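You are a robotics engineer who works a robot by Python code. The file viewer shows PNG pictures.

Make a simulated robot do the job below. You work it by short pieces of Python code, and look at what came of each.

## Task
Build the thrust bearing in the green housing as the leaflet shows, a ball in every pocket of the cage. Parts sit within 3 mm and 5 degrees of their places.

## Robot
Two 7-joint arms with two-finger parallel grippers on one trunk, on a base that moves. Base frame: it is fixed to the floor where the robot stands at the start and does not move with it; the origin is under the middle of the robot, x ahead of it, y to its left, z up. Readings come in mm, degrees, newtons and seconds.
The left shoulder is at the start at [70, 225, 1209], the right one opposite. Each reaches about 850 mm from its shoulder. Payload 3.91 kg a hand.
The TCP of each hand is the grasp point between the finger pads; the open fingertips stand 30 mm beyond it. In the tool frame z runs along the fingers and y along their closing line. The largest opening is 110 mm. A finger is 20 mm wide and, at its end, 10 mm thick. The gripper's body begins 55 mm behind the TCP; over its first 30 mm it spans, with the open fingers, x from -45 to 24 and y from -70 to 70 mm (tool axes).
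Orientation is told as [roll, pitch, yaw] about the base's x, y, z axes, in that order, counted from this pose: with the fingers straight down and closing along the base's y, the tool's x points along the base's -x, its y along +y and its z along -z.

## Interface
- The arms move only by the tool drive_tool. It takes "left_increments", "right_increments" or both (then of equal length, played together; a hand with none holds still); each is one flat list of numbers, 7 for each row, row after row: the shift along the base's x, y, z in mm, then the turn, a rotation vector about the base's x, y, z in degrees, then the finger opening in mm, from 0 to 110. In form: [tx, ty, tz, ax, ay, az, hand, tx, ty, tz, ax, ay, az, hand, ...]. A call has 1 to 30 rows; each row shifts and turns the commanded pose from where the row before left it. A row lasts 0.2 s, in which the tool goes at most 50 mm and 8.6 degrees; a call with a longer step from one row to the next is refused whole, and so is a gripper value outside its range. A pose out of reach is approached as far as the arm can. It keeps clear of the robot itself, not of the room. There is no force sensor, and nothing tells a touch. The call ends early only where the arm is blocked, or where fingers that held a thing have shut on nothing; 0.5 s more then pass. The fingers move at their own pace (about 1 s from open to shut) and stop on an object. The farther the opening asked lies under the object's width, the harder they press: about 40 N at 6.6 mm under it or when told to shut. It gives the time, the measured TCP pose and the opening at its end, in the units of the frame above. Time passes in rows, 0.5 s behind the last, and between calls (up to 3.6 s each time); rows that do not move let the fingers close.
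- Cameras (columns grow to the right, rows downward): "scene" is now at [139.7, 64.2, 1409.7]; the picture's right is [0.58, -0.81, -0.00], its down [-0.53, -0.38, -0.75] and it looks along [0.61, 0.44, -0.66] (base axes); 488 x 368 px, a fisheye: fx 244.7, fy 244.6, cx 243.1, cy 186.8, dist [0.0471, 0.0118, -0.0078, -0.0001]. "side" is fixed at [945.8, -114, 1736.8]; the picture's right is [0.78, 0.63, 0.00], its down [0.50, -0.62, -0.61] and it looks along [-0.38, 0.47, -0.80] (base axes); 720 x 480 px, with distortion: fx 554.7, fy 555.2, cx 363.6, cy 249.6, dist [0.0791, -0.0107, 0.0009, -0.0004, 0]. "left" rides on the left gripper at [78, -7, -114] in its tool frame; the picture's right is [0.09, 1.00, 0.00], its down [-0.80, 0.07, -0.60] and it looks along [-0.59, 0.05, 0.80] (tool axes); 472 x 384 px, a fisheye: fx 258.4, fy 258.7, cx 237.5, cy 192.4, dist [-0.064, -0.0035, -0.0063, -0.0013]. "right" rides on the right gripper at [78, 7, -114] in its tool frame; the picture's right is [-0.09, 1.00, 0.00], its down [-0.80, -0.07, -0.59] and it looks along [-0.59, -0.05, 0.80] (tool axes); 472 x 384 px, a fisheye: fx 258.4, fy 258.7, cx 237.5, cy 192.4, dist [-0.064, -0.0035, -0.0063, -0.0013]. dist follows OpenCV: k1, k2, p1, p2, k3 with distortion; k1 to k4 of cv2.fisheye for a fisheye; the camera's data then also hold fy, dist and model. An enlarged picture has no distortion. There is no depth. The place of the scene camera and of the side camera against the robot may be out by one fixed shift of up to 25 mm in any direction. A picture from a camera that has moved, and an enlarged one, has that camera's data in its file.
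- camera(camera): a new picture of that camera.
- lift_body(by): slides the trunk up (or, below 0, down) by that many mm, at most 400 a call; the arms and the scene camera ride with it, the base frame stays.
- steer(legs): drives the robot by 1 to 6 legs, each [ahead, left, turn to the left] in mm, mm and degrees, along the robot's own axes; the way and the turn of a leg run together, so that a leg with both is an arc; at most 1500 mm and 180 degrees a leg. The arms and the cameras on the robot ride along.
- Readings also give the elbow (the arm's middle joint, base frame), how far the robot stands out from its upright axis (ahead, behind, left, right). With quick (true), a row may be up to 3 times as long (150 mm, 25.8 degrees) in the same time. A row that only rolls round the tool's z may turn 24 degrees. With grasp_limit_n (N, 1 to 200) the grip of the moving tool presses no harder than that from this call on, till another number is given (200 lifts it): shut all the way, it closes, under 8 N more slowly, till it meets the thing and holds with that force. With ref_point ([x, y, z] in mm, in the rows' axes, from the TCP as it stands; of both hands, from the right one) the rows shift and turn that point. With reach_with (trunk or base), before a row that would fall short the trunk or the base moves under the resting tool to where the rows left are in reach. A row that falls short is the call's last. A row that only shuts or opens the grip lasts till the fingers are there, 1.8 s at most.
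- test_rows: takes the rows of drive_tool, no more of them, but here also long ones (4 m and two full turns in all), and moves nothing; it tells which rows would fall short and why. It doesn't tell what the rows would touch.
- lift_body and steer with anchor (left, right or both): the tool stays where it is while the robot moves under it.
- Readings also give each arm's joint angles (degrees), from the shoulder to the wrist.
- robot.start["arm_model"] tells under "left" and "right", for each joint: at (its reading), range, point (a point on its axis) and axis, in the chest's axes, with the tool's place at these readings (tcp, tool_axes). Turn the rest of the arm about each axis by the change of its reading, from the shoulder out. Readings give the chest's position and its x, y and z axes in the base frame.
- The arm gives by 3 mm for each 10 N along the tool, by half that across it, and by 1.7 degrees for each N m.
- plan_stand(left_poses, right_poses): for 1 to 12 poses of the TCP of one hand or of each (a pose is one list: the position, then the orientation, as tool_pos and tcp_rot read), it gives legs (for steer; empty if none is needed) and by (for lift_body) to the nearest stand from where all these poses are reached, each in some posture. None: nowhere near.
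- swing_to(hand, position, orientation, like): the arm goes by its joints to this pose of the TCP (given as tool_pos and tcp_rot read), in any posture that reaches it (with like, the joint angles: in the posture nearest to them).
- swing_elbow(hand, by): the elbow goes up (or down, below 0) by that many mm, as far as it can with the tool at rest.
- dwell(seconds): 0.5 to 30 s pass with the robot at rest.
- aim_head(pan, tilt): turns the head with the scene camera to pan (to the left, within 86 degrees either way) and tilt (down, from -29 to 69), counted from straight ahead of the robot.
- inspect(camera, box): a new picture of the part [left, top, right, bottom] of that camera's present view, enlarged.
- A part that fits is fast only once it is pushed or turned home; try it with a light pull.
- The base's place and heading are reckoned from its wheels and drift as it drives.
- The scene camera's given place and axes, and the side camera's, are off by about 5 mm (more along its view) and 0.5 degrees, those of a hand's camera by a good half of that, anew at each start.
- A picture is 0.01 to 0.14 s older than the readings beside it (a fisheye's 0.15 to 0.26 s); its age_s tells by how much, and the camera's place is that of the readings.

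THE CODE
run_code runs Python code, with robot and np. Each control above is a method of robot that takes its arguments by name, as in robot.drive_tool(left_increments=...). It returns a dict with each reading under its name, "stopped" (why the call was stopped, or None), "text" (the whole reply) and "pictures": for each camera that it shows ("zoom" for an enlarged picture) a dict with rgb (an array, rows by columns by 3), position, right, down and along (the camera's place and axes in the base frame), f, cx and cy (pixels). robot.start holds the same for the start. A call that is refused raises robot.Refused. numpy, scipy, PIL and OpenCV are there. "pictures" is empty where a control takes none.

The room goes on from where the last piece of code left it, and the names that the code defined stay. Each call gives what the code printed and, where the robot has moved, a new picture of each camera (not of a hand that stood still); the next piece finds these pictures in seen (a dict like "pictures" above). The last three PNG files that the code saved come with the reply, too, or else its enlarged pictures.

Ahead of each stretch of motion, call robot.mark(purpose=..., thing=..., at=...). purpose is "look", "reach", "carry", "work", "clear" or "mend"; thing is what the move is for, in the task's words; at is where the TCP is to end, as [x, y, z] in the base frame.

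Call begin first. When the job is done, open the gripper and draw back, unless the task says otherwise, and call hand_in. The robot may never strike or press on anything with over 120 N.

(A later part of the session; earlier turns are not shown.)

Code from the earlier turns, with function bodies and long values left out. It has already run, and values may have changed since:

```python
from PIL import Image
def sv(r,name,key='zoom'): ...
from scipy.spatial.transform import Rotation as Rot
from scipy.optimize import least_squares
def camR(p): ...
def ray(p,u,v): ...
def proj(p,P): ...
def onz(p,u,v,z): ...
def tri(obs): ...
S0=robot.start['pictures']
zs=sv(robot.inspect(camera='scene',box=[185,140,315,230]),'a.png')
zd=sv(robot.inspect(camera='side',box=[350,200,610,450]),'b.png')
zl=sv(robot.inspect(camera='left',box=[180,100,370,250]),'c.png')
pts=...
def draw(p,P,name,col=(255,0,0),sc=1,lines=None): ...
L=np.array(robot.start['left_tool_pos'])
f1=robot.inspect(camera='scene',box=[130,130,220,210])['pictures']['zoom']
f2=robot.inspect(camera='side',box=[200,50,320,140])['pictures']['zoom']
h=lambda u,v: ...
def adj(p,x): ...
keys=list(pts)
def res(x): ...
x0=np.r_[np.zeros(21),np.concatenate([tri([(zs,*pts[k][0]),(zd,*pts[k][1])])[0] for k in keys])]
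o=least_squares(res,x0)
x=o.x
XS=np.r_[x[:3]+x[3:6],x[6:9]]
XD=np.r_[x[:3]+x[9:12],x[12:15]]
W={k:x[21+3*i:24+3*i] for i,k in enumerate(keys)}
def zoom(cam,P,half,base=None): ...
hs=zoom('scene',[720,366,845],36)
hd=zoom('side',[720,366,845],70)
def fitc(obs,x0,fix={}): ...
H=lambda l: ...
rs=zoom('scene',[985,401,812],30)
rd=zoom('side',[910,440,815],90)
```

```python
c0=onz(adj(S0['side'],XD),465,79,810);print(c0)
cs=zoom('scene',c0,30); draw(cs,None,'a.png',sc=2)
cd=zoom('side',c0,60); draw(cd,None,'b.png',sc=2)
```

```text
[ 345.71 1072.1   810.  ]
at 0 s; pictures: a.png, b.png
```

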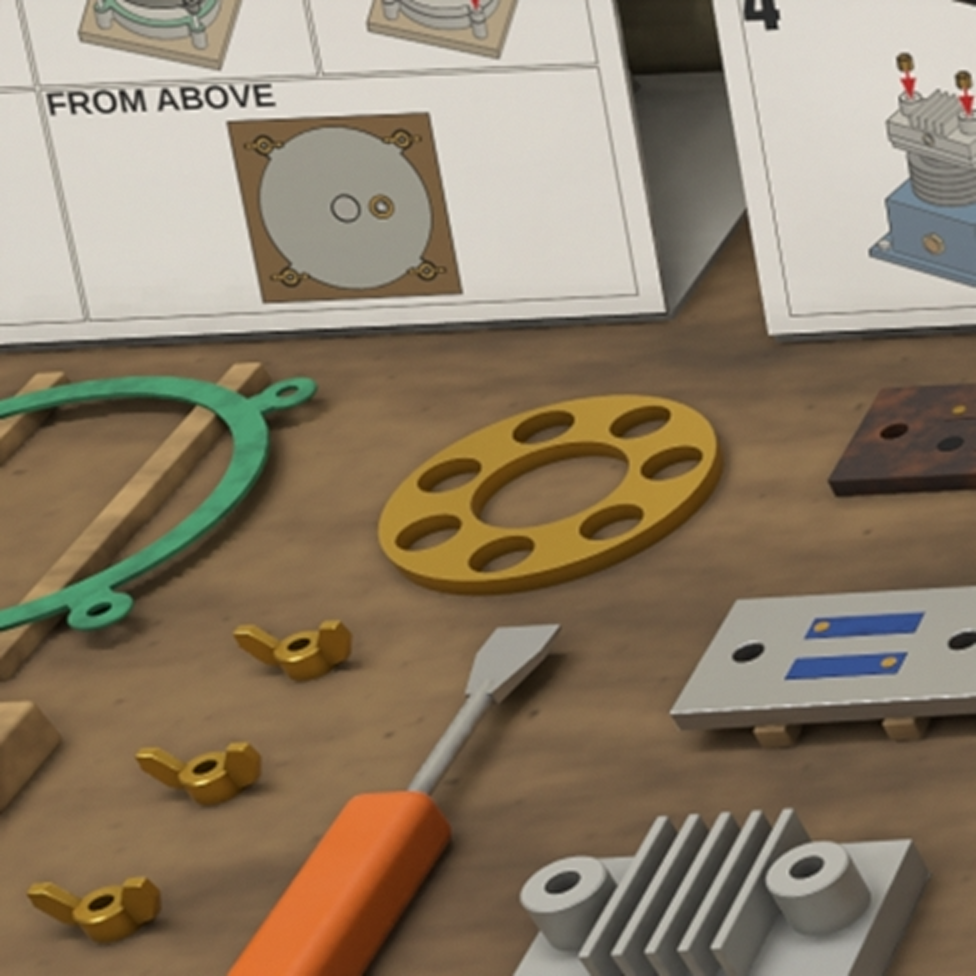

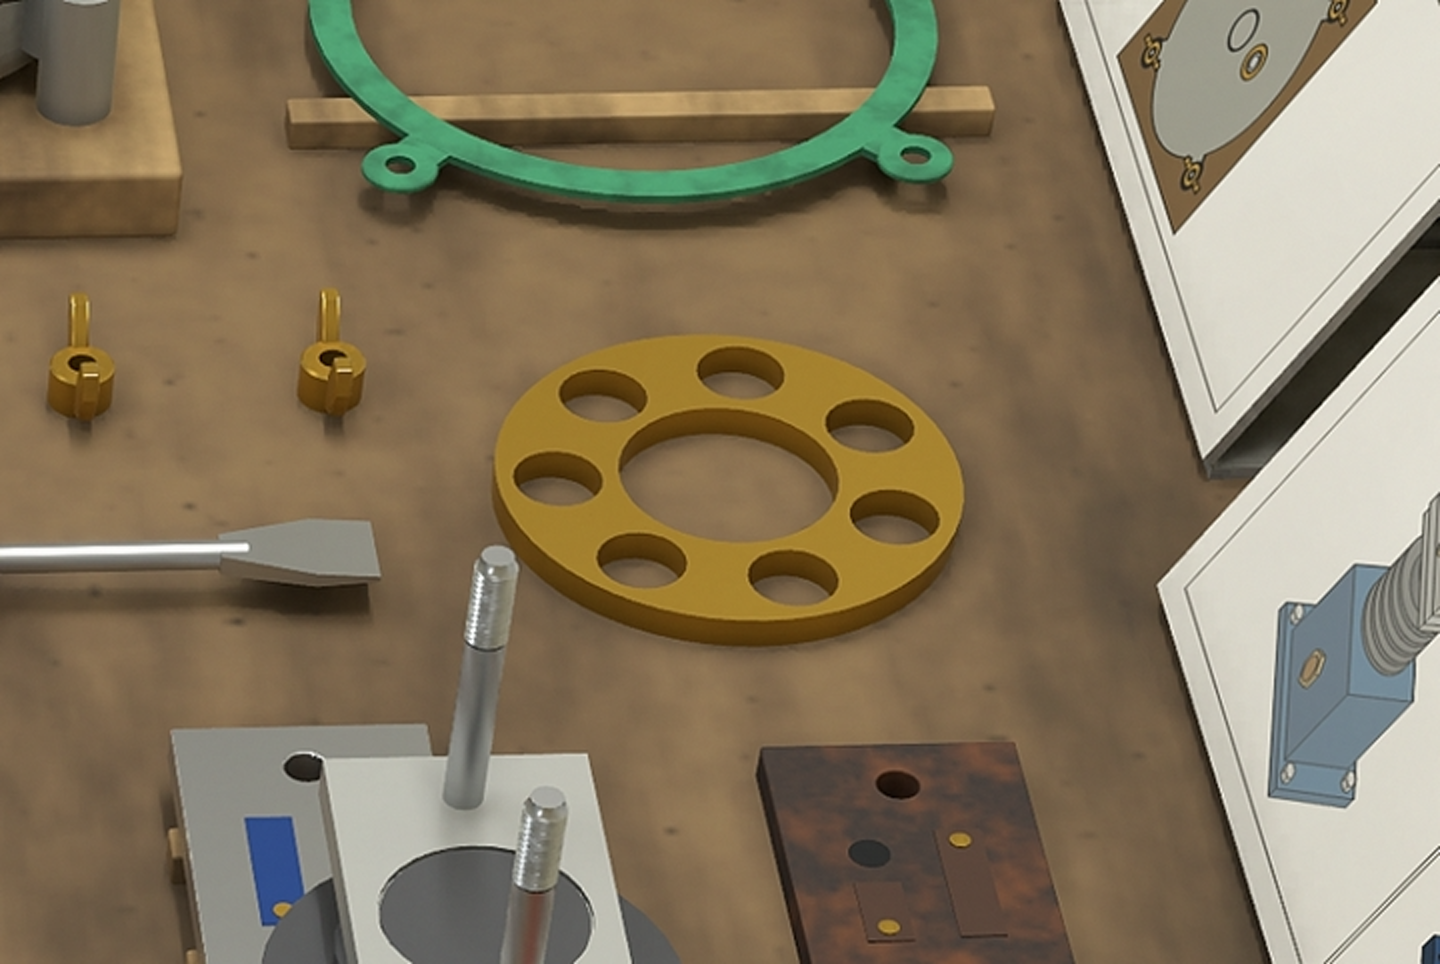

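```python
from scipy.ndimage import map_coordinates, gaussian_filter
def circ(c,n=72,a=(0,360)):
    t=np.radians(np.linspace(a[0],a[1],n,endpoint=False)); return np.c_[c[0]+c[3]*np.cos(t),c[1]+c[3]*np.sin(t),np.full(n,c[2])]
def edges(p,c,win=4,n=90,a=(0,360),thr=2,P3=None):
    im=gaussian_filter(p['rgb'].astype(float),(0.8,0.8,0))
    uv=proj(p,circ(c,n,a)); uv2=proj(p,circ(c,n,(a[0]+.5,a[1]+.5)))
    out=[]; s=np.arange(-win,win+.01,.25)
    for q,q2 in zip(uv,uv2):
        t=q2-q; t/=np.linalg.norm(t); nn=np.array([t[1],-t[0]]); S=q+s[:,None]*nn
        if S.min()<1 or S[:,0].max()>im.shape[1]-2 or S[:,1].max()>im.shape[0]-2: continue
        v=np.stack([map_coordinates(im[...,k],[S[:,1],S[:,0]],order=1) for k in range(3)],1)
        g=gaussian_filter(np.linalg.norm(np.gradient(v,.25,axis=0),axis=1),2); i=g.argmax()
        if 1<i<len(s)-2 and g[i]>thr: out.append(S[i])
    return out
def refc(views,c,fix={},win=4,a=(0,360),thr=2):
    c=np.array(c,float)
    for w in (win,max(2,win/2)):
        obs=[(p,edges(p,c,w,a=a,thr=thr)) for p in views]
        for it in range(3):
            c,e=fitc(obs,c,fix)
            obs=[(p,[q for q in uv if abs(np.linalg.norm(onz(p,*q,c[2])[:2]-c[:2])-c[3])<max(2*e,.1)]) for p,uv in obs]
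    return c,e,[len(u) for p,u in obs]
c,_=fitc([(rd,H([(708,790),(900,599),(1209,880),(1100,678)])),(rs,H([(294,495),(658,515),(450,401),(500,604)]))],[985,401,815,50]); race=refc([rd,rs],c);print('race od',race)
c,_=fitc([(rd,H([(834,810),(930,712),(1082,850),(980,948)])),(rs,H([(385,495),(566,505),(465,449),(485,551)]))],[985,401,815,25]); print('race id',refc([rd,rs],c))
print('groove',fitc([(rd,H([(738,790),(910,625),(1180,880)]))],c,{2:815}),fitc([(rd,H([(806,810),(925,686),(1111,860)]))],c,{2:815}))
print('race bottom',fitc([(rs,H([(500,633),(400,617),(600,612)]))],race[0],{0:race[0][0],1:race[0][1],3:race[0][3]}))
c,_=fitc([(rd,H([(256,175),(440,2),(703,220),(510,392)])),(hs,H([(189,250),(525,250),(355,146),(360,353)]))],[830,470,813,50]); cap=refc([rd,hs],c,win=2);print('cap od',cap)
c,_=fitc([(rd,H([(411,140),(490,72),(586,155),(510,222)])),(hs,H([(296,190),(425,192),(360,231)]))],[830,470,833,20]); print('hub',c,refc([rd,hs],c,win=2))
c,_=fitc([(rd,H([(453,143),(493,106),(544,150),(503,186)])),(hs,H([(326,188),(395,188),(360,209),(360,168)]))],[830,470,833,10]); print('bore',refc([rd,hs],c,win=2))
c,_=fitc([(cd,H([(495,465),(963,490),(715,334),(745,621)])),(cs,H([(379,530),(718,445),(620,395),(470,582)]))],[345,1072,811,50]); cage=refc([cd,cs],c,win=2);print('cage od',cage)
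c,_=fitc([(cd,H([(619,470),(838,480),(725,408),(735,542)])),(cs,H([(472,505),(630,465),(585,442),(515,528)]))],[345,1072,811,25]); print('cage id',refc([cd,cs],c,win=2))
print('cage bottom',fitc([(cd,H([(745,645),(600,614),(880,613)]))],cage[0],{0:cage[0][0],1:cage[0][1],3:cage[0][3]}))
z=cage[0][2]
for uv in [(740,372),(603,395),(557,478),(641,560),(793,577),(894,517),(869,425)]:
    P=onz(cd,*h(*uv),z); c=refc([cd],[*P,9.5],{2:z},win=3)[0]; print(c,np.linalg.norm(c[:2]-cage[0][:2]))
bd=zoom('side',[580,490,820],70); draw(bd,None,'b.png',sc=2)
```

```text
race od (array([985.41, 401.01, 814.25,  51.42]), 0.21, [60, 72])
race id (array([985.53, 400.99, 814.24,  25.66]), 0.25, [90, 88])
groove (array([985.6 , 400.41, 815.  ,  45.37]), 0.0) (array([985.56, 400.49, 815.  ,  31.36]), 0.0)
race bottom (array([985.41, 401.01, 804.55,  51.42]), 0.34)
cap od (array([829.1 , 470.71, 812.2 ,  51.36]), 0.34, [64, 82])
hub [829.58 471.02 832.05  19.59] (array([829.48, 470.83, 832.08,  19.28]), 0.18, [81, 50])
bore (array([829.57, 470.68, 833.26,  10.3 ]), 0.16, [90, 79])
cage od (array([ 349.32, 1066.27,  815.1 ,   52.57]), 0.22, [14, 89])
cage id (array([ 349.37, 1066.86,  814.81,   24.57]), 0.34, [20, 90])
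cage bottom (array([ 349.32, 1066.27,  810.05,   52.57]), 0.62)
[ 330.23 1102.29  815.1    10.01] 40.76482519639657
[ 310.91 1074.92  815.1    10.  ] 39.37984100079001
[ 320.35 1042.49  815.1    10.02] 37.48431586695298
[ 351.36 1029.52  815.1     9.97] 36.804997901064965
[ 380.67 1045.7   815.1     9.99] 37.49218938349625
[ 386.17 1078.85  815.1     9.99] 38.93544450266988
[ 363.69 1104.09  815.1     9.99] 40.46207486189941
at 0 s; pictures: b.png
```

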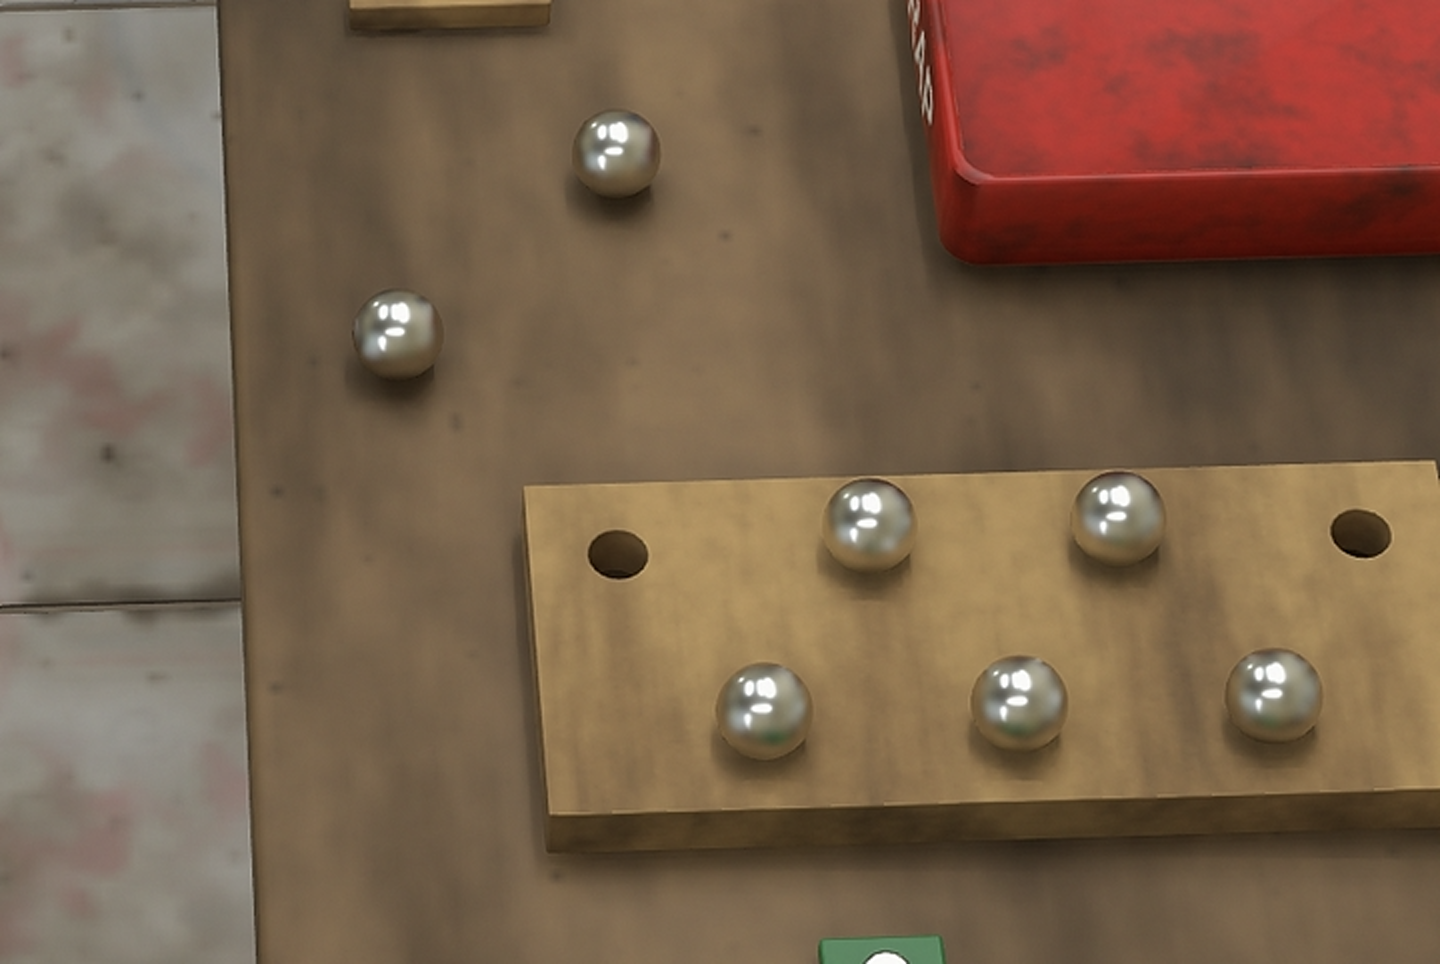

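```python
sd=adj(S0['side'],XD); sc=adj(S0['scene'],XS)
for uv,k in [((352,443),'b_t1'),((573,661),'b_t2'),((717,812),'b1'),((971,1068),'b2')]:
    print(k,(uv[1]-uv[0])/2/bd['f']*((W[k]-bd['position'])@bd['along']))
e1,e2=onz(sd,369,478,805),onz(sd,350,20,805);print(e1,e2,np.degrees(np.arctan2(*(e2-e1)[1::-1]))-90)
TH=np.radians(41.3); U=np.array([np.cos(TH),np.sin(TH),0]);V=np.array([-np.sin(TH),np.cos(TH),0])
uvz=lambda P:np.array([np.dot(P,U),np.dot(P,V),P[2]])
print('edge',uvz(e1),uvz(e2))
print('table2 edge',[uvz(onz(sc,*q,805)) for q in [(306,134),(340,200),(412,366)]])
print('leaflet',[uvz(onz(sd,*q,805)) for q in [(553,232),(615,425),(500,88),(537,205)]])
print('base',[uvz(onz(sd,*q,200)) for q in [(222,360),(25,405),(140,298),(120,470)]])
print('stud',uvz(tri([(f1,*h(176,278)),(cd,*h(545,800))])[0]),tri([(f1,*h(176,278)),(cd,*h(545,800))])[1])
for k in W: print(k,uvz(W[k]))
print(uvz(np.array([347,1070,811])))
def tr(hand,wps):
    p=np.array(robot.start[hand+'_tool_pos']);y=0;rows=[]
    for q in wps:
        rows+= [*(np.array(q[:3])-p),0,0,q[3]-y,110]; p=np.array(q[:3]);y=q[3]
    print(robot.test_rows(**{hand+'_increments':[float(a) for a in rows]})['text'])
tr('right',[(614,-409,950,0),(614,-409,838,0),(614,-409,950,0),(392,-260,950,0),(392,-260,860,0),(305,-31,950,0),(305,-31,840,0),(392,-260,950,-80),(392,-260,870,-80),(392,-260,870,80)])
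tr('left',[(577,515,950,0),(577,515,836,0),(577,515,1060,0),(392,-260,1000,-40),(392,-260,860,-40)])
```

```text
b_t1 18.69331590263996
b_t2 18.557613882126436
b1 18.338121012777762
b2 18.752101882173445
[795.33 102.94 805.  ] [ -85.94 1100.47  805.  ] 41.45923806018715
edge [ 665.44 -447.58  805.  ] [661.74 883.46 805.  ]
table2 edge [array([1241.11, -463.52,  805.  ]), array([ 744.73, -447.63,  805.  ]), array([ 153.45, -445.5 ,  805.  ])]
leaflet [array([1080.07,   42.88,  805.  ]), array([1079.44, -373.07,  805.  ]), array([1056.74,  541.25,  805.  ]), array([1063.46,  121.1 ,  805.  ])]
base [array([253.36,  68.43, 200.  ]), array([-269.18,  -43.26,  200.  ]), array([-33.8 , 297.68, 200.  ]), array([  30.72, -232.79,  200.  ])]
stud [857.68 229.19 990.2 ] [5.3, 5.3]
b_t1 [695.1   29.49 813.63]
b_t2 [745.    77.44 812.53]
b1 [762.01 -74.69 825.25]
b2 [811.85 -74.48 824.89]
b3 [861.57 -73.87 824.22]
b4 [787.26 -30.13 824.25]
b5 [836.28 -30.88 825.72]
h1 [737.34 -30.37 816.65]
h2 [886.23 -30.06 817.24]
s1 [ 781.44 -124.97  811.22]
s2 [ 782.5  -276.46  809.98]
post [ 782.37 -200.23  889.18]
cap [ 933.82 -194.11  833.34]
race [1005.84 -349.37  814.85]
[966.89 574.83 811.  ]
right hand would fall short: row 1, 2, 3, 4, 5, 6, 10 (row 1: joint 3, 7 at its end (1 is at the shoulder); short by 402.0 mm and 0.0 degrees; another posture of the arm reaches the last pose; with reach_with the robot looks for a place from which the rows are in reach)
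left hand would fall short: row 2, 3, 4, 5 (row 2: joint 1, 2 at its end (1 is at the shoulder); short by 65.0 mm and 0.0 degrees; no clear posture reaches the last pose from here; it does with the base 0.0 mm ahead and -200.0 to the left; it does with the tool turned by [-30.0, -3.0, 0.0] degrees about the base axes; with reach_with the robot looks for a place from which the rows are in reach)
at 0 s; pictures: scene, side
```

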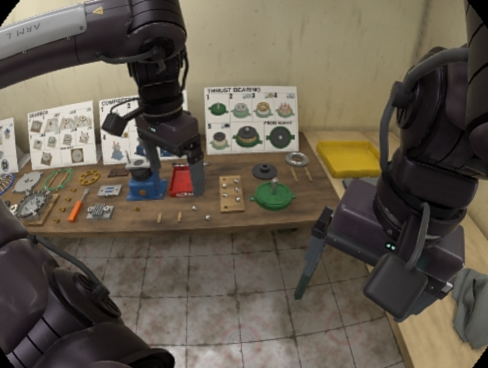

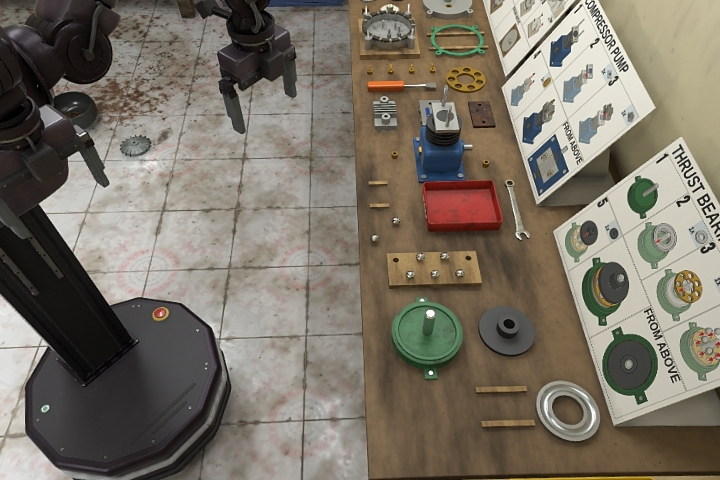

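```python
AM=robot.start['arm_model']
def rv(a,t):
    a=a/np.linalg.norm(a);K=np.array([[0,-a[2],a[1]],[a[2],0,-a[0]],[-a[1],a[0],0]]);return np.eye(3)+np.sin(t)*K+(1-np.cos(t))*K@K
MM={k:{a:np.array(b,float) for a,b in AM[k].items()} for k in AM}
def fk(hand,q,jac=False):
    m=MM[hand];R=np.eye(3);t=np.zeros(3);P=[];A=[]
    for i in range(7):
        p=m['point'][i];P.append(R@p+t);A.append(R@m['axis'][i])
        Ri=rv(m['axis'][i],np.radians(q[i]-m['at'][i]));t=R@(p-Ri@p)+t;R=R@Ri
    tcp=R@m['tcp']+t;Rt=R@m['tool_axes'].T
    P=np.array(P);A=np.array(A)
    if jac: return tcp,Rt,P,np.r_[np.cross(A,tcp-P).T,A.T*200]*np.pi/180
    return tcp,Rt,P
R0=np.diag([-1.,1,-1])
def Rtool(rpy): return Rot.from_euler('xyz',rpy,degrees=True).as_matrix()@R0
def ik(hand,p,R,q,n=60,k=1):
    lo,hi=MM[hand]['range'].T;q=np.array(q,float)
    for i in range(n):
        t,Rt,P,J=fk(hand,q,True);e=np.r_[p-t,Rot.from_matrix(R@Rt.T).as_rotvec()*200]
        Ji=J.T@np.linalg.inv(J@J.T+.02*np.eye(6));g=np.exp(-(q-lo)/12)-np.exp(-(hi-q)/12)
        dq=Ji@e+(np.eye(7)-Ji@J)@g*15*k*(i<n-6);dq*=min(1,20/max(abs(dq).max(),1e-9));q=np.clip(q+dq,lo,hi)
    return q,np.linalg.norm(e),min((q-lo).min(),(hi-q).min()),P[3]
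rng=np.random.default_rng(0)
def allik(hand,p,rpy,N=25):
    lo,hi=MM[hand]['range'].T;S=[]
    for i in range(N):
        q,e,m,el=ik(hand,np.array(p,float),Rtool(rpy),rng.uniform(lo,hi))
        if e<1 and not any(abs(q-s[0]).max()<25 for s in S): S.append((q,m,el))
    return sorted(S,key=lambda s:-s[1])
import time;t0=time.time()
for cz in (1209,1100):
  for hand,p,y in [('right',(614,-409,838),0),('right',(392,-260,860),0),('right',(305,-31,840),0),('left',(577,515,836),0),('left',(392,-260,865),-40)]:
    print(cz,hand,p)
    for q,m,el in allik(hand,np.array(p)-[0,0,cz],[0,0,y])[:4]: print('   ',q.round(0),round(m),(el+[0,0,cz]).round(0))
print(time.time()-t0)
```

```text
1209 right (614, -409, 838)
    [ 46.  16.  20.  45. -49. -95.  24.] 20 [ 287. -318. 1026.]
    [  88.   29. -125.   34.  -66.   28.  102.] 18 [ 337. -357. 1187.]
    [ 41.  12.  13.  55.   2. -97. -20.] 18 [ 273. -295. 1001.]
    [  88.    8.  126.   34.   66.   28. -138.] 18 [ 361. -285. 1186.]
1209 right (392, -260, 860)
    [ 100.   59. -120.  116.  -69.   -4.  145.] 15 [ 236. -475. 1229.]
    [-58. 135.  30. 119. -49.   4. 153.] 8 [ 260. -433. 1311.]
1209 right (305, -31, 840)
    [ 109.    5. -130.  120.  -48.   -1. -162.] 10 [ 355. -239. 1294.]
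    [  -2.   12.  -46.  122.   16. -113.   32.] 2 [  69. -273.  912.]
1209 left (577, 515, 836)
    [ 50.  30.  18.  31. -58. -86.  23.] 26 [ 276.  380. 1062.]
    [ 49.  19.  15.  39.  47. -91. -71.] 24 [ 292.  327. 1041.]
    [  85.   25.  135.   24.   65.   36. -149.] 12 [ 330.  363. 1173.]
1209 left (392, -260, 865)
1100 right (614, -409, 838)
    [ 104.    4.  128.   47.   69.   36. -144.] 15 [ 359. -266. 1158.]
    [ 104.   32. -132.   44.  -73.   32.  103.] 11 [ 325. -373. 1150.]
    [  46.   13.   15.   64.   -6. -112.  -14.] 3 [ 291. -298.  913.]
1100 right (392, -260, 860)
    [-40. 130.  34. 125. -62.  17. 153.] 17 [ 208. -450. 1244.]
    [ 127.   58. -129.  123.  -75.   12.  150.] 9 [ 212. -474. 1192.]
1100 right (305, -31, 840)
    [ 127.   11. -121.  129.  -51.   16. -157.] 15 [ 310. -268. 1272.]
1100 left (577, 515, 836)
    [ 102.   19.  128.   39.   70.   39. -152.] 14 [ 341.  337. 1146.]
    [ 101.   39. -134.   35.  -75.   35.   87.] 9 [ 307.  401. 1136.]
    [  46.   23.   16.   59.   13. -110.  -40.] 5 [276. 348. 925.]
    [  49.   26.    4.   53.   42. -111.  -63.] 4 [282. 358. 940.]
1100 left (392, -260, 865)
3.0741868019104004
at 0 s; pictures: none, as the robot has not moved
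```

```python
def track(hand,q,wps,step=60):
    q=np.array(q,float);p,R,_=fk(hand,q);y=wps[0][3];out=[]
    for w in wps[1:]:
        n=int(max(np.linalg.norm(np.array(w[:3])-p)/step,abs(w[3]-y)/15))+1;mm=99;ee=0
        for s in np.arange(1,n+1)/n:
            q,e,m,el=ik(hand,p+(np.array(w[:3])-p)*s,Rtool([0,0,y+(w[3]-y)*s]),q,n=16);mm=min(mm,m);ee=max(ee,e)
        p=np.array(w[:3],float);y=w[3];out.append((q.round(0),round(m),round(mm),round(ee),el.round(0)))
    return out
for cz in (1209,1130,1060):
  print('==',cz)
  for bv in (150,300):
    o=track('left',MM['left']['at'],[(0,0,0,0),(567,575-bv,1080-cz,0),(567,575-bv,836-cz,0)])
    print('cage',bv,*o,sep='\n   ')
  bv=-120
  o=track('left',MM['left']['at'],[(0,0,0,0),(382,-200-bv,960-cz,0),(382,-200-bv,865-cz,0),(461,-74-bv,850-cz,0),(295,29-bv,840-cz,0),(345,77-bv,840-cz,0)]);print('L',*o,sep='\n   ')
  o=track('right',MM['right']['at'],[(0,0,0,0),(606,-349-bv,950-cz,-135),(606,-349-bv,838-cz,-135),(382,-200-bv,960-cz,-135),(382,-200-bv,865-cz,-135),(534,-194-bv,845-cz,-135),(461,-74-bv,850-cz,-135),(295,29-bv,840-cz,-135),(345,77-bv,840-cz,-135)]);print('R',*o,sep='\n   ')
```

```text
== 1209
cage
   150
   (array([-47., 147.,  22.,  65., -68.,  49., 110.]), 0, 0, 5, array([265., 380., 163.]))
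   (array([-66., 147.,  16.,  66., -32.,  36., 133.]), 0, 0, 67, array([307., 381.,  88.]))
cage
   300
   (array([-50., 147.,  43.,  76., -75.,  39., 128.]), 0, 0, 25, array([274., 375., 157.]))
   (array([-66., 147.,  32.,  77., -43.,  25., 143.]), 0, 0, 86, array([309., 377.,  91.]))
L
   (array([-66., 147.,  80., 108., -77.,  11., 172.]), 0, 0, 207, array([308., 370., 105.]))
   (array([-66., 147.,  71., 109., -69.,   1., 172.]), 0, 0, 263, array([308., 370., 102.]))
   (array([-66., 147.,  55., 100., -55.,   9., 172.]), 0, 0, 227, array([309., 372.,  97.]))
   (array([-66., 147.,  42., 132., -51., -10., 172.]), 0, 0, 124, array([309., 375.,  93.]))
   (array([-65., 141.,  35., 126., -48.,  -4., 166.]), 1, 0, 8, array([292., 402.,  88.]))
R
   (array([ 109.,   23., -129.,   65.,  -68.,   29.,  -93.]), 16, 16, 0, array([ 339., -328.,   79.]))
   (array([  93.,   21., -124.,   56.,  -63.,   20.,  -96.]), 21, 18, 0, array([ 353., -320.,    4.]))
   (array([ 120.,   24., -120.,  120.,  -63.,   16.,  -43.]), 21, 18, 0, array([ 314., -336.,  132.]))
   (array([ 105.,   22., -124.,  114.,  -59.,    3.,  -47.]), 23, 23, 0, array([ 344., -324.,   66.]))
   (array([  97.,   12., -122.,   75.,  -61.,   14.,  -70.]), 23, 23, 0, array([ 363., -271.,   26.]))
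   (array([  97.,   -2., -118.,   79.,  -63.,   12.,  -53.]), 21, 21, 0, array([ 365., -197.,   27.]))
   (array([  92.,  -19., -112.,   88.,  -68.,    3.,  -28.]), 4, 4, 0, array([ 345., -112.,    3.]))
   (array([  87.,  -23., -110.,   66.,  -72.,    5.,  -42.]), 0, 0, 33, array([335., -92., -19.]))
== 1130
cage
   150
   (array([-42., 147.,  14.,  58., -74.,  62., 103.]), 0, 0, 64, array([250., 382., 178.]))
   (array([-63., 143.,  23.,  69., -48.,  37., 123.]), 3, 0, 23, array([294., 396.,  96.]))
cage
   300
   (array([-43., 147.,  40.,  69., -83.,  49., 119.]), 0, 0, 63, array([254., 375., 180.]))
   (array([-66., 147.,  40.,  79., -57.,  27., 137.]), 0, 0, 36, array([309., 375.,  93.]))
L
   (array([-66., 147.,  87., 106., -83.,  18., 172.]), 0, 0, 177, array([307., 369., 107.]))
   (array([-66., 147.,  78., 109., -75.,   9., 172.]), 0, 0, 215, array([308., 370., 105.]))
   (array([-66., 147.,  63., 101., -66.,  14., 171.]), 0, 0, 178, array([309., 371., 100.]))
   (array([-64., 139.,  56., 140., -65.,   1., 172.]), 0, 0, 67, array([284., 406.,  99.]))
   (array([-54., 135.,  42., 132., -59.,   5., 168.]), 4, 0, 10, array([253., 427., 119.]))
R
   (array([ 119.,   20., -134.,   65.,  -72.,   38.,  -94.]), 12, 12, 0, array([ 324., -317.,  127.]))
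   (array([ 104.,   23., -128.,   63.,  -67.,   26.,  -93.]), 17, 15, 0, array([ 344., -328.,   59.]))
   (array([ 134.,   25., -119.,  121.,  -63.,   30.,  -43.]), 21, 16, 0, array([ 274., -339.,  187.]))
   (array([ 120.,   23., -123.,  119.,  -59.,   15.,  -43.]), 24, 23, 0, array([ 317., -328.,  133.]))
   (array([ 109.,   12., -125.,   81.,  -62.,   23.,  -66.]), 22, 22, 0, array([ 350., -274.,   88.]))
   (array([ 110.,   -2., -119.,   85.,  -62.,   23.,  -47.]), 21, 21, 0, array([ 351., -201.,   96.]))
   (array([ 110.,  -18., -109.,   95.,  -63.,   17.,  -20.]), 5, 5, 0, array([ 331., -114.,   89.]))
   (array([ 106.,  -23., -110.,   75.,  -68.,   20.,  -33.]), 0, 0, 26, array([327., -93.,  67.]))
== 1060
cage
   150
   (array([-36., 147.,  -1.,  58., -63.,  78., 108.]), 0, 0, 131, array([231., 386., 192.]))
   (array([-56., 143.,  25.,  69., -59.,  40., 117.]), 4, 0, 86, array([278., 397., 125.]))
cage
   300
   (array([-36., 147.,  27.,  64., -83.,  64., 114.]), 0, 0, 122, array([231., 378., 198.]))
   (array([-59., 147.,  43.,  80., -65.,  31., 134.]), 0, 0, 79, array([296., 375., 122.]))
L
   (array([-59., 147.,  89., 103., -84.,  29., 172.]), 0, 0, 169, array([290., 369., 139.]))
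   (array([-66., 147.,  85., 107., -81.,  16., 172.]), 0, 0, 185, array([307., 369., 107.]))
   (array([-66., 147.,  71., 100., -76.,  19., 169.]), 0, 0, 149, array([308., 370., 102.]))
   (array([-53., 135.,  63., 143., -70.,  16., 172.]), 0, 0, 46, array([250., 421., 133.]))
   (array([-43., 131.,  47., 135., -66.,  18., 169.]), 3, 0, 16, array([219., 438., 146.]))
R
   (array([ 126.,   15., -139.,   61.,  -76.,   48.,  -99.]), 8, 8, 0, array([ 311., -294.,  162.]))
   (array([ 114.,   22., -131.,   66.,  -70.,   33.,  -93.]), 14, 12, 0, array([ 332., -324.,  103.]))
   (array([ 145.,   25., -118.,  118.,  -65.,   42.,  -45.]), 19, 14, 0, array([ 236., -338.,  223.]))
   (array([ 132.,   24., -121.,  121.,  -60.,   26.,  -42.]), 23, 22, 0, array([ 283., -334.,  180.]))
   (array([ 120.,   11., -127.,   84.,  -63.,   32.,  -65.]), 20, 20, 0, array([ 331., -271.,  137.]))
   (array([ 122.,   -2., -119.,   88.,  -61.,   33.,  -45.]), 21, 21, 0, array([ 327., -202.,  149.]))
   (array([ 124.,  -16., -106.,   99.,  -59.,   29.,  -16.]), 7, 7, 0, array([ 303., -125.,  156.]))
   (array([ 121.,  -23., -109.,   79.,  -62.,   34.,  -27.]), 0, 0, 17, array([299., -93., 136.]))
at 0 s; pictures: none, as the robot has not moved
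```

```python
for cz in (1209,1130):
  for bv in (20,-60):
    for p,y in [((567,575-bv,836),0),((382,-200-bv,865),-60),((382,-200-bv,865),60)]:
        print(cz,bv,p,y,[(q.round(0),round(m)) for q,m,el in allik('left',np.array(p)-[0,0,cz],[0,0,y])[:2]])
cz=1209
for bv in (550,620):
    print(bv,*track('right',MM['right']['at'],[(0,0,0,0),(400,-180,1080-cz,-135),(567,575-bv,1080-cz,-135),(567,575-bv,836-cz,-135)]),sep='\n   ')
bv=0
print(*track('right',MM['right']['at'],[(0,0,0,0),(606,-349-bv,950-cz,-150),(606,-349-bv,838-cz,-150),(382,-200-bv,960-cz,-135),(382,-200-bv,872-cz,-60),(382,-200-bv,872-cz,-240),(382,-200-bv,872-cz,-330),(345,77-bv,840-cz,-135)]),sep='\n   ')
print('leaflet top',uvz(tri([(sc,297,87),(sd,719,200)])[0]), uvz(tri([(sc,205,88),(sd,680,137)])[0]),tri([(sc,205,88),(sd,680,137)])[1])
r=robot.inspect(camera='side',box=[0,0,370,250]); sv(r,'a.png')
r=robot.inspect(camera='scene',box=[0,170,400,368]); sv(r,'b.png');
```

```text
1209 20 (567, 555, 836) 0 [(array([ 49.,  32.,  22.,  31., -45., -87.,   7.]), 28), (array([ 51.,  23.,  19.,  35.,  39., -89., -68.]), 26)]
1209 20 (382, -220, 865) -60 []
1209 20 (382, -220, 865) 60 []
1209 -60 (567, 635, 836) 0 []
1209 -60 (382, -140, 865) -60 [(array([  97.,  -16., -114.,   79.,  -66.,   12.,  126.]), 7), (array([  17.,  -17.,  -49.,   88.,    8., -111.,  -16.]), 4)]
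1209 -60 (382, -140, 865) 60 [(array([  98.,  -16., -114.,   79.,  -65.,   12., -114.]), 7), (array([  15.,  -19.,  -45.,   88.,   -6., -111.,  113.]), 4)]
1130 20 (567, 555, 836) 0 [(array([  57.,   27.,    5.,   35.,   60., -101.,  -85.]), 14), (array([  48.,   27.,   13.,   48.,   32., -104.,  -60.]), 11)]
1130 20 (382, -220, 865) -60 []
1130 20 (382, -220, 865) 60 []
1130 -60 (567, 635, 836) 0 [(array([ 64.,  36.,  16.,  21.,   1., -90., -40.]), 19)]
1130 -60 (382, -140, 865) -60 [(array([ 113.,  -15., -113.,   85.,  -63.,   24.,  131.]), 8)]
1130 -60 (382, -140, 865) 60 [(array([ 113.,  -15., -113.,   86.,  -62.,   25., -108.]), 8)]
550
   (array([ 144.,   40., -127.,  121.,  -71.,   35.,  -61.]), 13, 13, 0, array([ 217., -407.,  189.]))
   (array([ 125.,  -12., -133.,   58.,  -64.,   55.,  -66.]), 11, 11, 0, array([ 312., -152.,  158.]))
   (array([  91.,  -11., -126.,   46.,  -63.,   25.,  -72.]), 12, 12, 0, array([ 358., -154.,   -7.]))
620
   (array([ 144.,   40., -127.,  121.,  -71.,   35.,  -61.]), 13, 13, 0, array([ 217., -407.,  189.]))
   (array([ 127.,    0., -132.,   69.,  -66.,   49.,  -70.]), 15, 15, 0, array([ 314., -214.,  171.]))
   (array([  93.,    2., -124.,   59.,  -62.,   20.,  -74.]), 22, 18, 0, array([ 367., -222.,    8.]))
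(array([ 108.,   32., -130.,   58.,  -72.,   29.,  -95.]), 12, 12, 0, array([ 320., -375.,   67.]))
   (array([  91.,   31., -124.,   50.,  -64.,   22.,  -96.]), 20, 16, 0, array([ 333., -366.,   -4.]))
   (array([ 123.,   48., -125.,  126.,  -70.,   12.,  -62.]), 14, 14, 0, array([ 251., -440.,  106.]))
   (array([ 106.,   47., -125.,  120.,  -65.,   -2., -141.]), 19, 16, 0, array([ 277., -436.,   49.]))
   (array([ 104.,   48., -122.,  120.,  -67.,   -2.,   39.]), 17, 17, 0, array([ 276., -439.,   42.]))
   (array([ 104.,   48., -122.,  120.,  -67.,   -2.,  129.]), 17, 17, 0, array([ 275., -440.,   41.]))
   (array([  98.,   -7., -118.,   96.,  -61.,    5.,  -32.]), 16, 16, 0, array([ 361., -174.,   33.]))
leaflet top [1060.31 -285.87 1177.02] [1223.25   36.06 1068.4 ] [0.0, 0.0]
at 0 s; pictures: a.png, b.png
```

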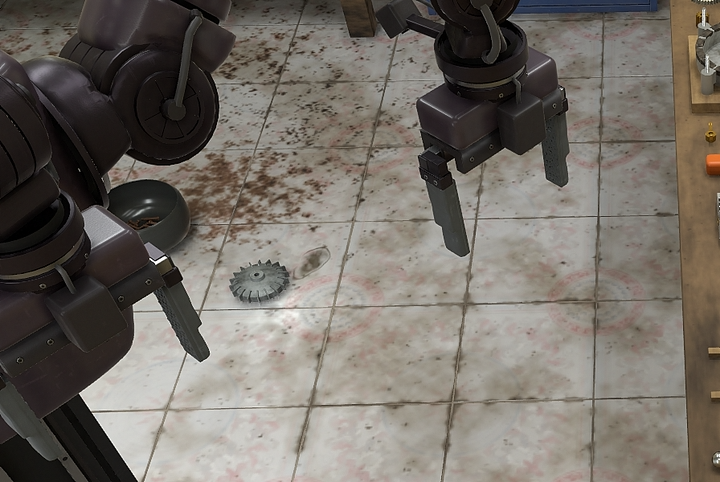

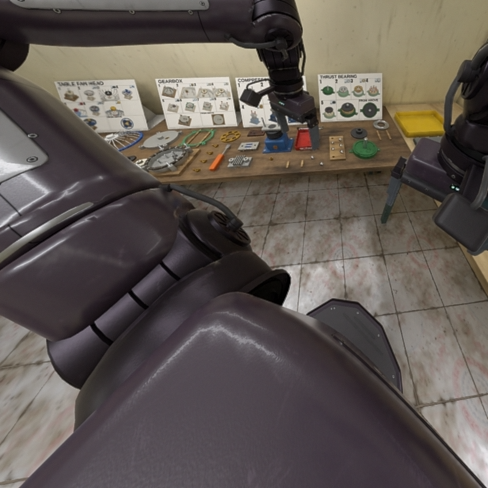

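```python
print('leg',uvz(onz(S0['left'],190,131,0)),uvz(onz(S0['right'],268,135,0)),'leg2',uvz(onz(S0['right'],115,36,0)))
print('teal',uvz(onz(adj(zs,XS),380,420,0)),'imp',uvz(onz(sd,135,146,0)),'bowl',uvz(onz(sd,75,110,0)))
```

```text
leg [ 720.8  -417.21    0.  ] [ 710.51 -411.93   -0.  ] leg2 [-312.59 -515.48    0.  ]
teal [1238.1  -458.12    0.  ] imp [-309.5  1242.06    0.  ] bowl [-633.35 1494.49    0.  ]
at 0 s; pictures: none, as the robot has not moved
```

```python
robot.mark(purpose='reach',thing='race',at=[985,401,950])
r=robot.steer(legs=[[381,147,41.4]]); print(r['text'])
r=robot.aim_head(pan=-20,tilt=54); print(r['text']); last=r
```

```text
time: 3.3
left_tool_pos: [295.9, 777.4, 1157.5]
left_tcp_rot: [-0.1, 0.2, 41.4]
left_width: 109.8
left_joint angles: [10.3, 131.6, 7.9, 119.5, -83.5, 44.9, 121.3]
left_elbow: [33.4, 633.1, 1411.7]
right_tool_pos: [491.6, 495.5, 1183.4]
right_tcp_rot: [-0.2, 0.2, 41.5]
right_width: 110.0
right_joint angles: [143.8, 10.9, -93.2, 109.7, -75.6, 51.8, -165.8]
right_elbow: [646.2, 230.0, 1452.0]
trunk travel left (down, up): [-704.0, 236.0]
robot x, y, heading: [284.1, 262.3, 41.3]
stands out: [398.0, 265.0, 531.0, 316.0]
chest position: [290.4, 268.2, 1208.0]
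chest axes: [[0.7488, 0.6627, -0.0034], [-0.6627, 0.7488, -0.0022], [0.0011, 0.0039, 1.0]]
head pan, tilt: [35.7, 41.0]
time: 5.0
left_tool_pos: [296.2, 774.3, 1157.2]
left_tcp_rot: [-0.1, 0.1, 41.4]
left_width: 109.8
left_joint angles: [10.4, 131.6, 7.9, 119.6, -83.5, 44.9, 121.4]
left_elbow: [33.4, 633.1, 1411.7]
right_tool_pos: [492.8, 494.4, 1183.8]
right_tcp_rot: [-0.1, 0.1, 41.5]
right_width: 110.0
right_joint angles: [143.8, 11.0, -93.1, 109.8, -75.6, 51.8, -165.7]
right_elbow: [646.2, 230.0, 1452.0]
trunk travel left (down, up): [-704.0, 236.0]
robot x, y, heading: [284.2, 262.4, 41.3]
stands out: [396.0, 265.0, 530.0, 317.0]
chest position: [290.6, 266.6, 1208.7]
chest axes: [[0.7488, 0.6628, -0.0026], [-0.6628, 0.7488, -0.0016], [0.0009, 0.003, 1.0]]
head pan, tilt: [-20.0, 54.1]
at 5 s; pictures: scene, right, left, side
```

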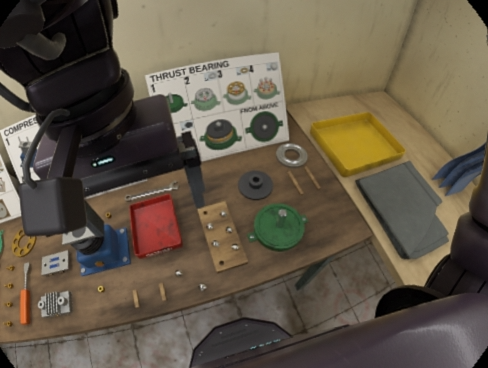

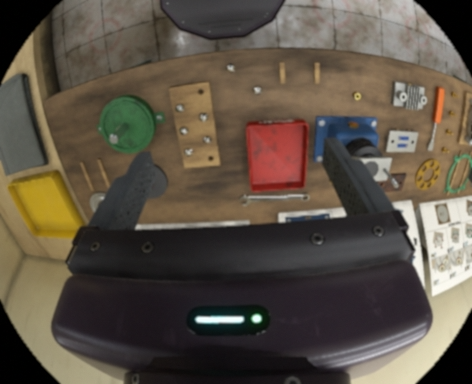

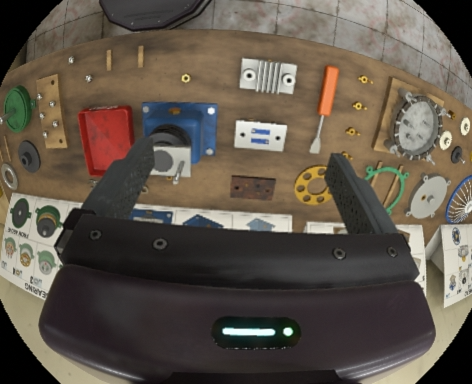

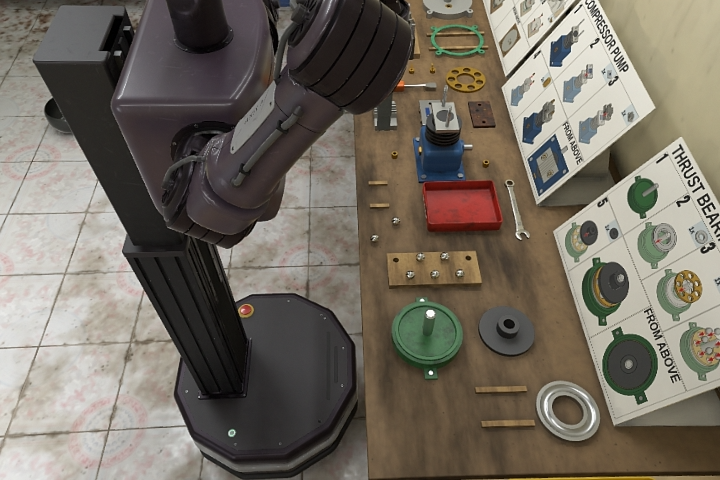

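```python
def pose(r=None):
    r=r or last; return np.array(r['right_tool_pos'],float),Rtool(r['right_tcp_rot'])
def hz(P,half):
    p=zoom('right',P,half); p['T']=pose(); return p
T,Rt=pose()
A1=hz([720,366,840],45); draw(A1,np.r_[circ([720.3,365.8,889,7.2],24),circ([720.3,365.8,829,59.3])],'a.png',sc=2)
A2=hz([590,490,820],65); draw(A2,[W[k] for k in W],'b.png',sc=2)
F=[hz(T+Rt@[0,s*55,20],39) for s in(-1,1)]
ims=[]
for p,s in zip(F,(-1,1)):
    draw(p,[T+Rt@[x,s*55,z] for x in(-10,10) for z in(30,25,20,15,10)],'c.png',sc=2); ims.append(np.array(Image.open('c.png')))
Image.fromarray(np.hstack(ims)).save('c.png')
print({k:v for k,v in A1.items() if k!='rgb'}); print(Rt.T@(A1['position']-T),(camR(A1)@Rt).round(4).tolist())
```

```text
{'position': array([ 428.2,  447.6, 1296.2]), 'right': array([-0.59,  0.8 , -0.  ]), 'down': array([0.65, 0.48, 0.59]), 'along': array([ 0.48,  0.35, -0.8 ]), 'f': 884.0, 'cx': 720.7, 'cy': 491.4, 'age_s': 0.228, 'T': (array([ 492.8,  494.4, 1183.8]), array([[-0.75, -0.66, -0.  ],
       [-0.66,  0.75, -0.  ],
       [ 0.  , -0.  , -1.  ]]))}
[  79.59    7.56 -112.27] [[-0.0872, 0.9962, 0.0001], [-0.8009, -0.0701, -0.5946], [-0.5923, -0.0519, 0.804]]
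at 5 s; pictures: a.png, b.png, c.png
```

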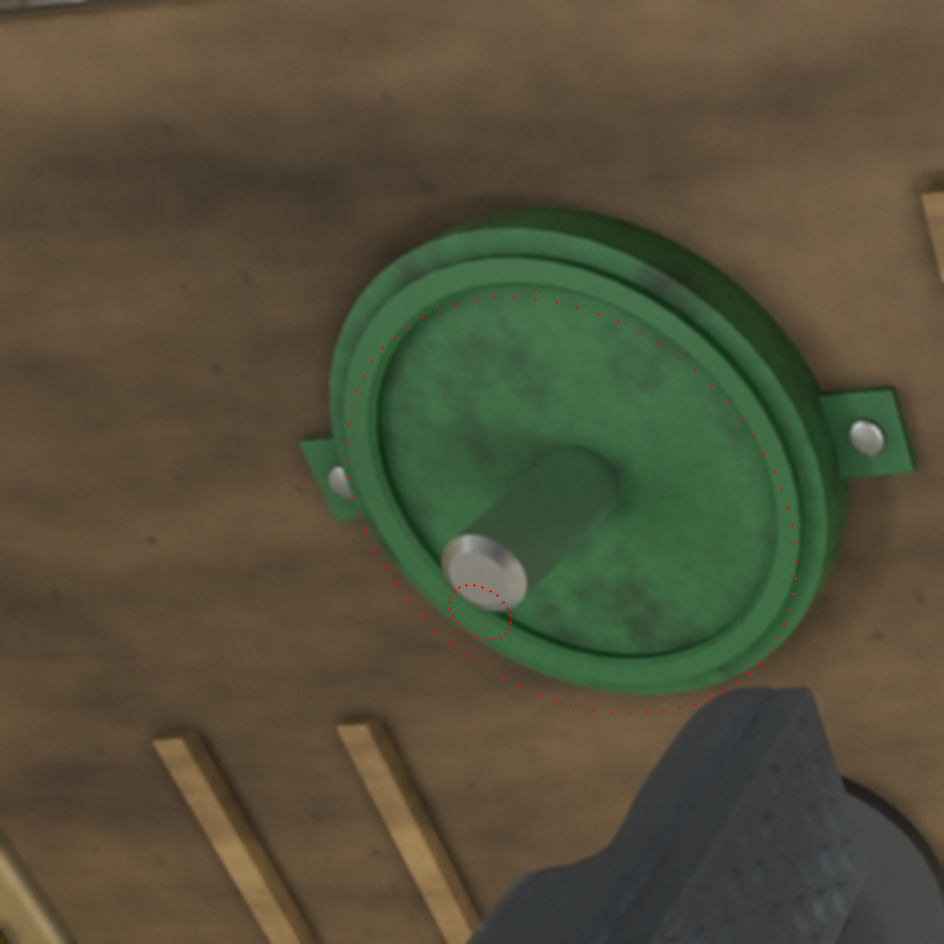

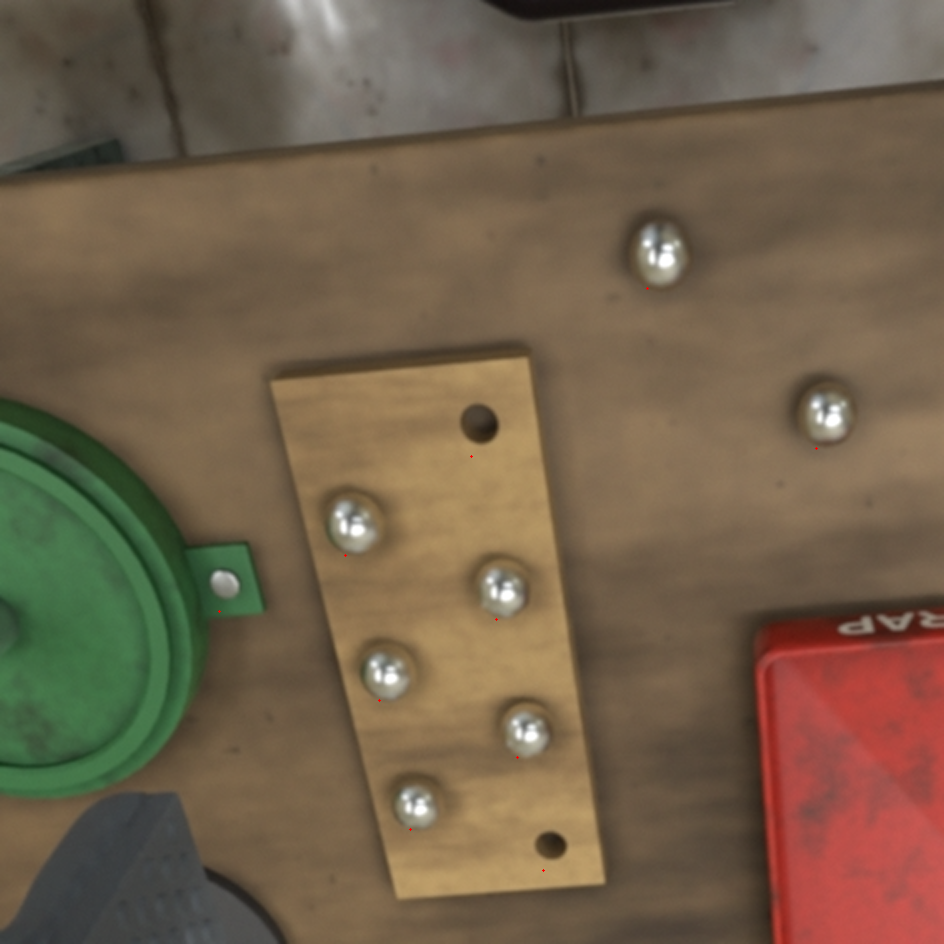

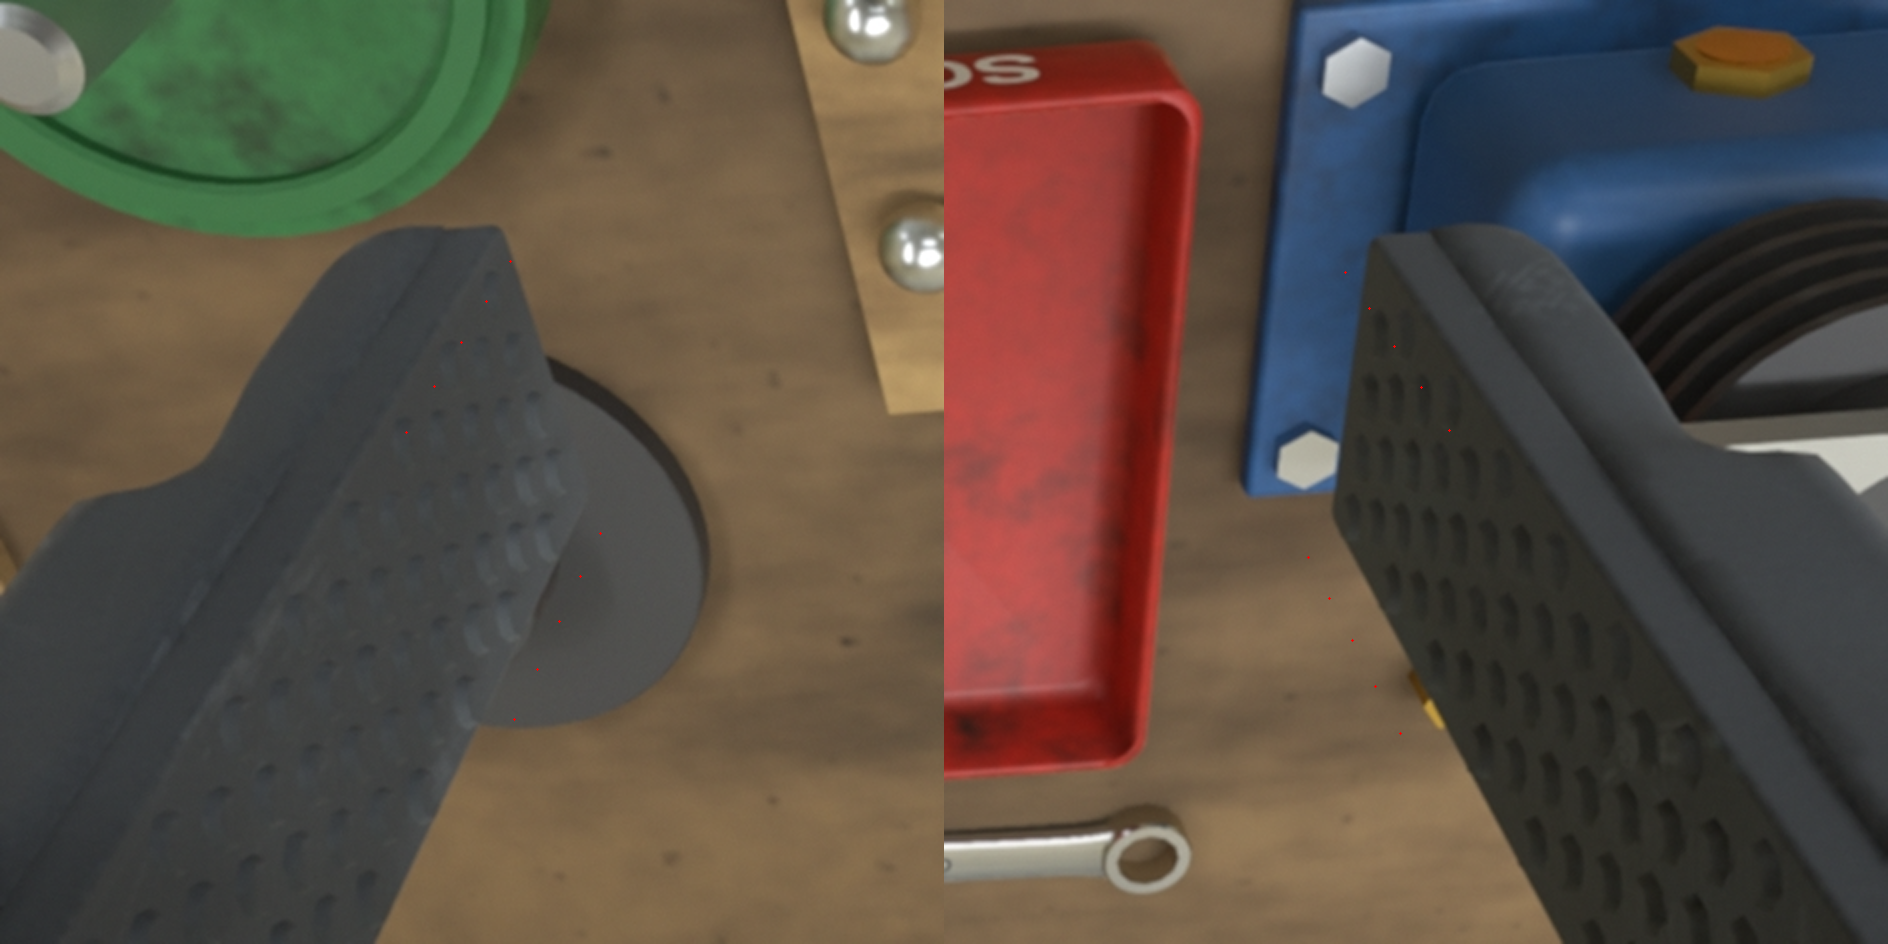

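```python
r=robot.camera(camera='right'); print(r['text'],list(r.keys())); p=r['pictures']['right']; print(p['position'],p['along'].tolist(),seen['right']['position'])
print(Rtool(robot.start['right_tcp_rot']).T@(S0['right']['position']-robot.start['right_tool_pos']),(camR(S0['right'])@Rtool(robot.start['right_tcp_rot'])).round(4).tolist())
s1=zoom('scene',[720,420,830],75); draw(s1,np.r_[[W[k] for k in W],circ([720.3,365.8,829,59.3])],'a.png',sc=2)
print(robot.test_rows(right_increments=[0,0,0,0,0,0,110]))
```

```text
taken ['stopped', 'text', 'taken', 'pictures']
[ 428.2  447.6 1296.2] [0.4779, 0.3516, -0.8049] [ 428.2  447.6 1296.2]
[  77.89    7.74 -112.81] [[-0.0904, 0.9959, 0.0002], [-0.8016, -0.0727, -0.5934], [-0.591, -0.0537, 0.8049]]
{'stopped': None, 'text': 'every row is in reach', 'every row is in reach': '', 'pictures': {}}
at 5 s; pictures: scene, side, a.png
```

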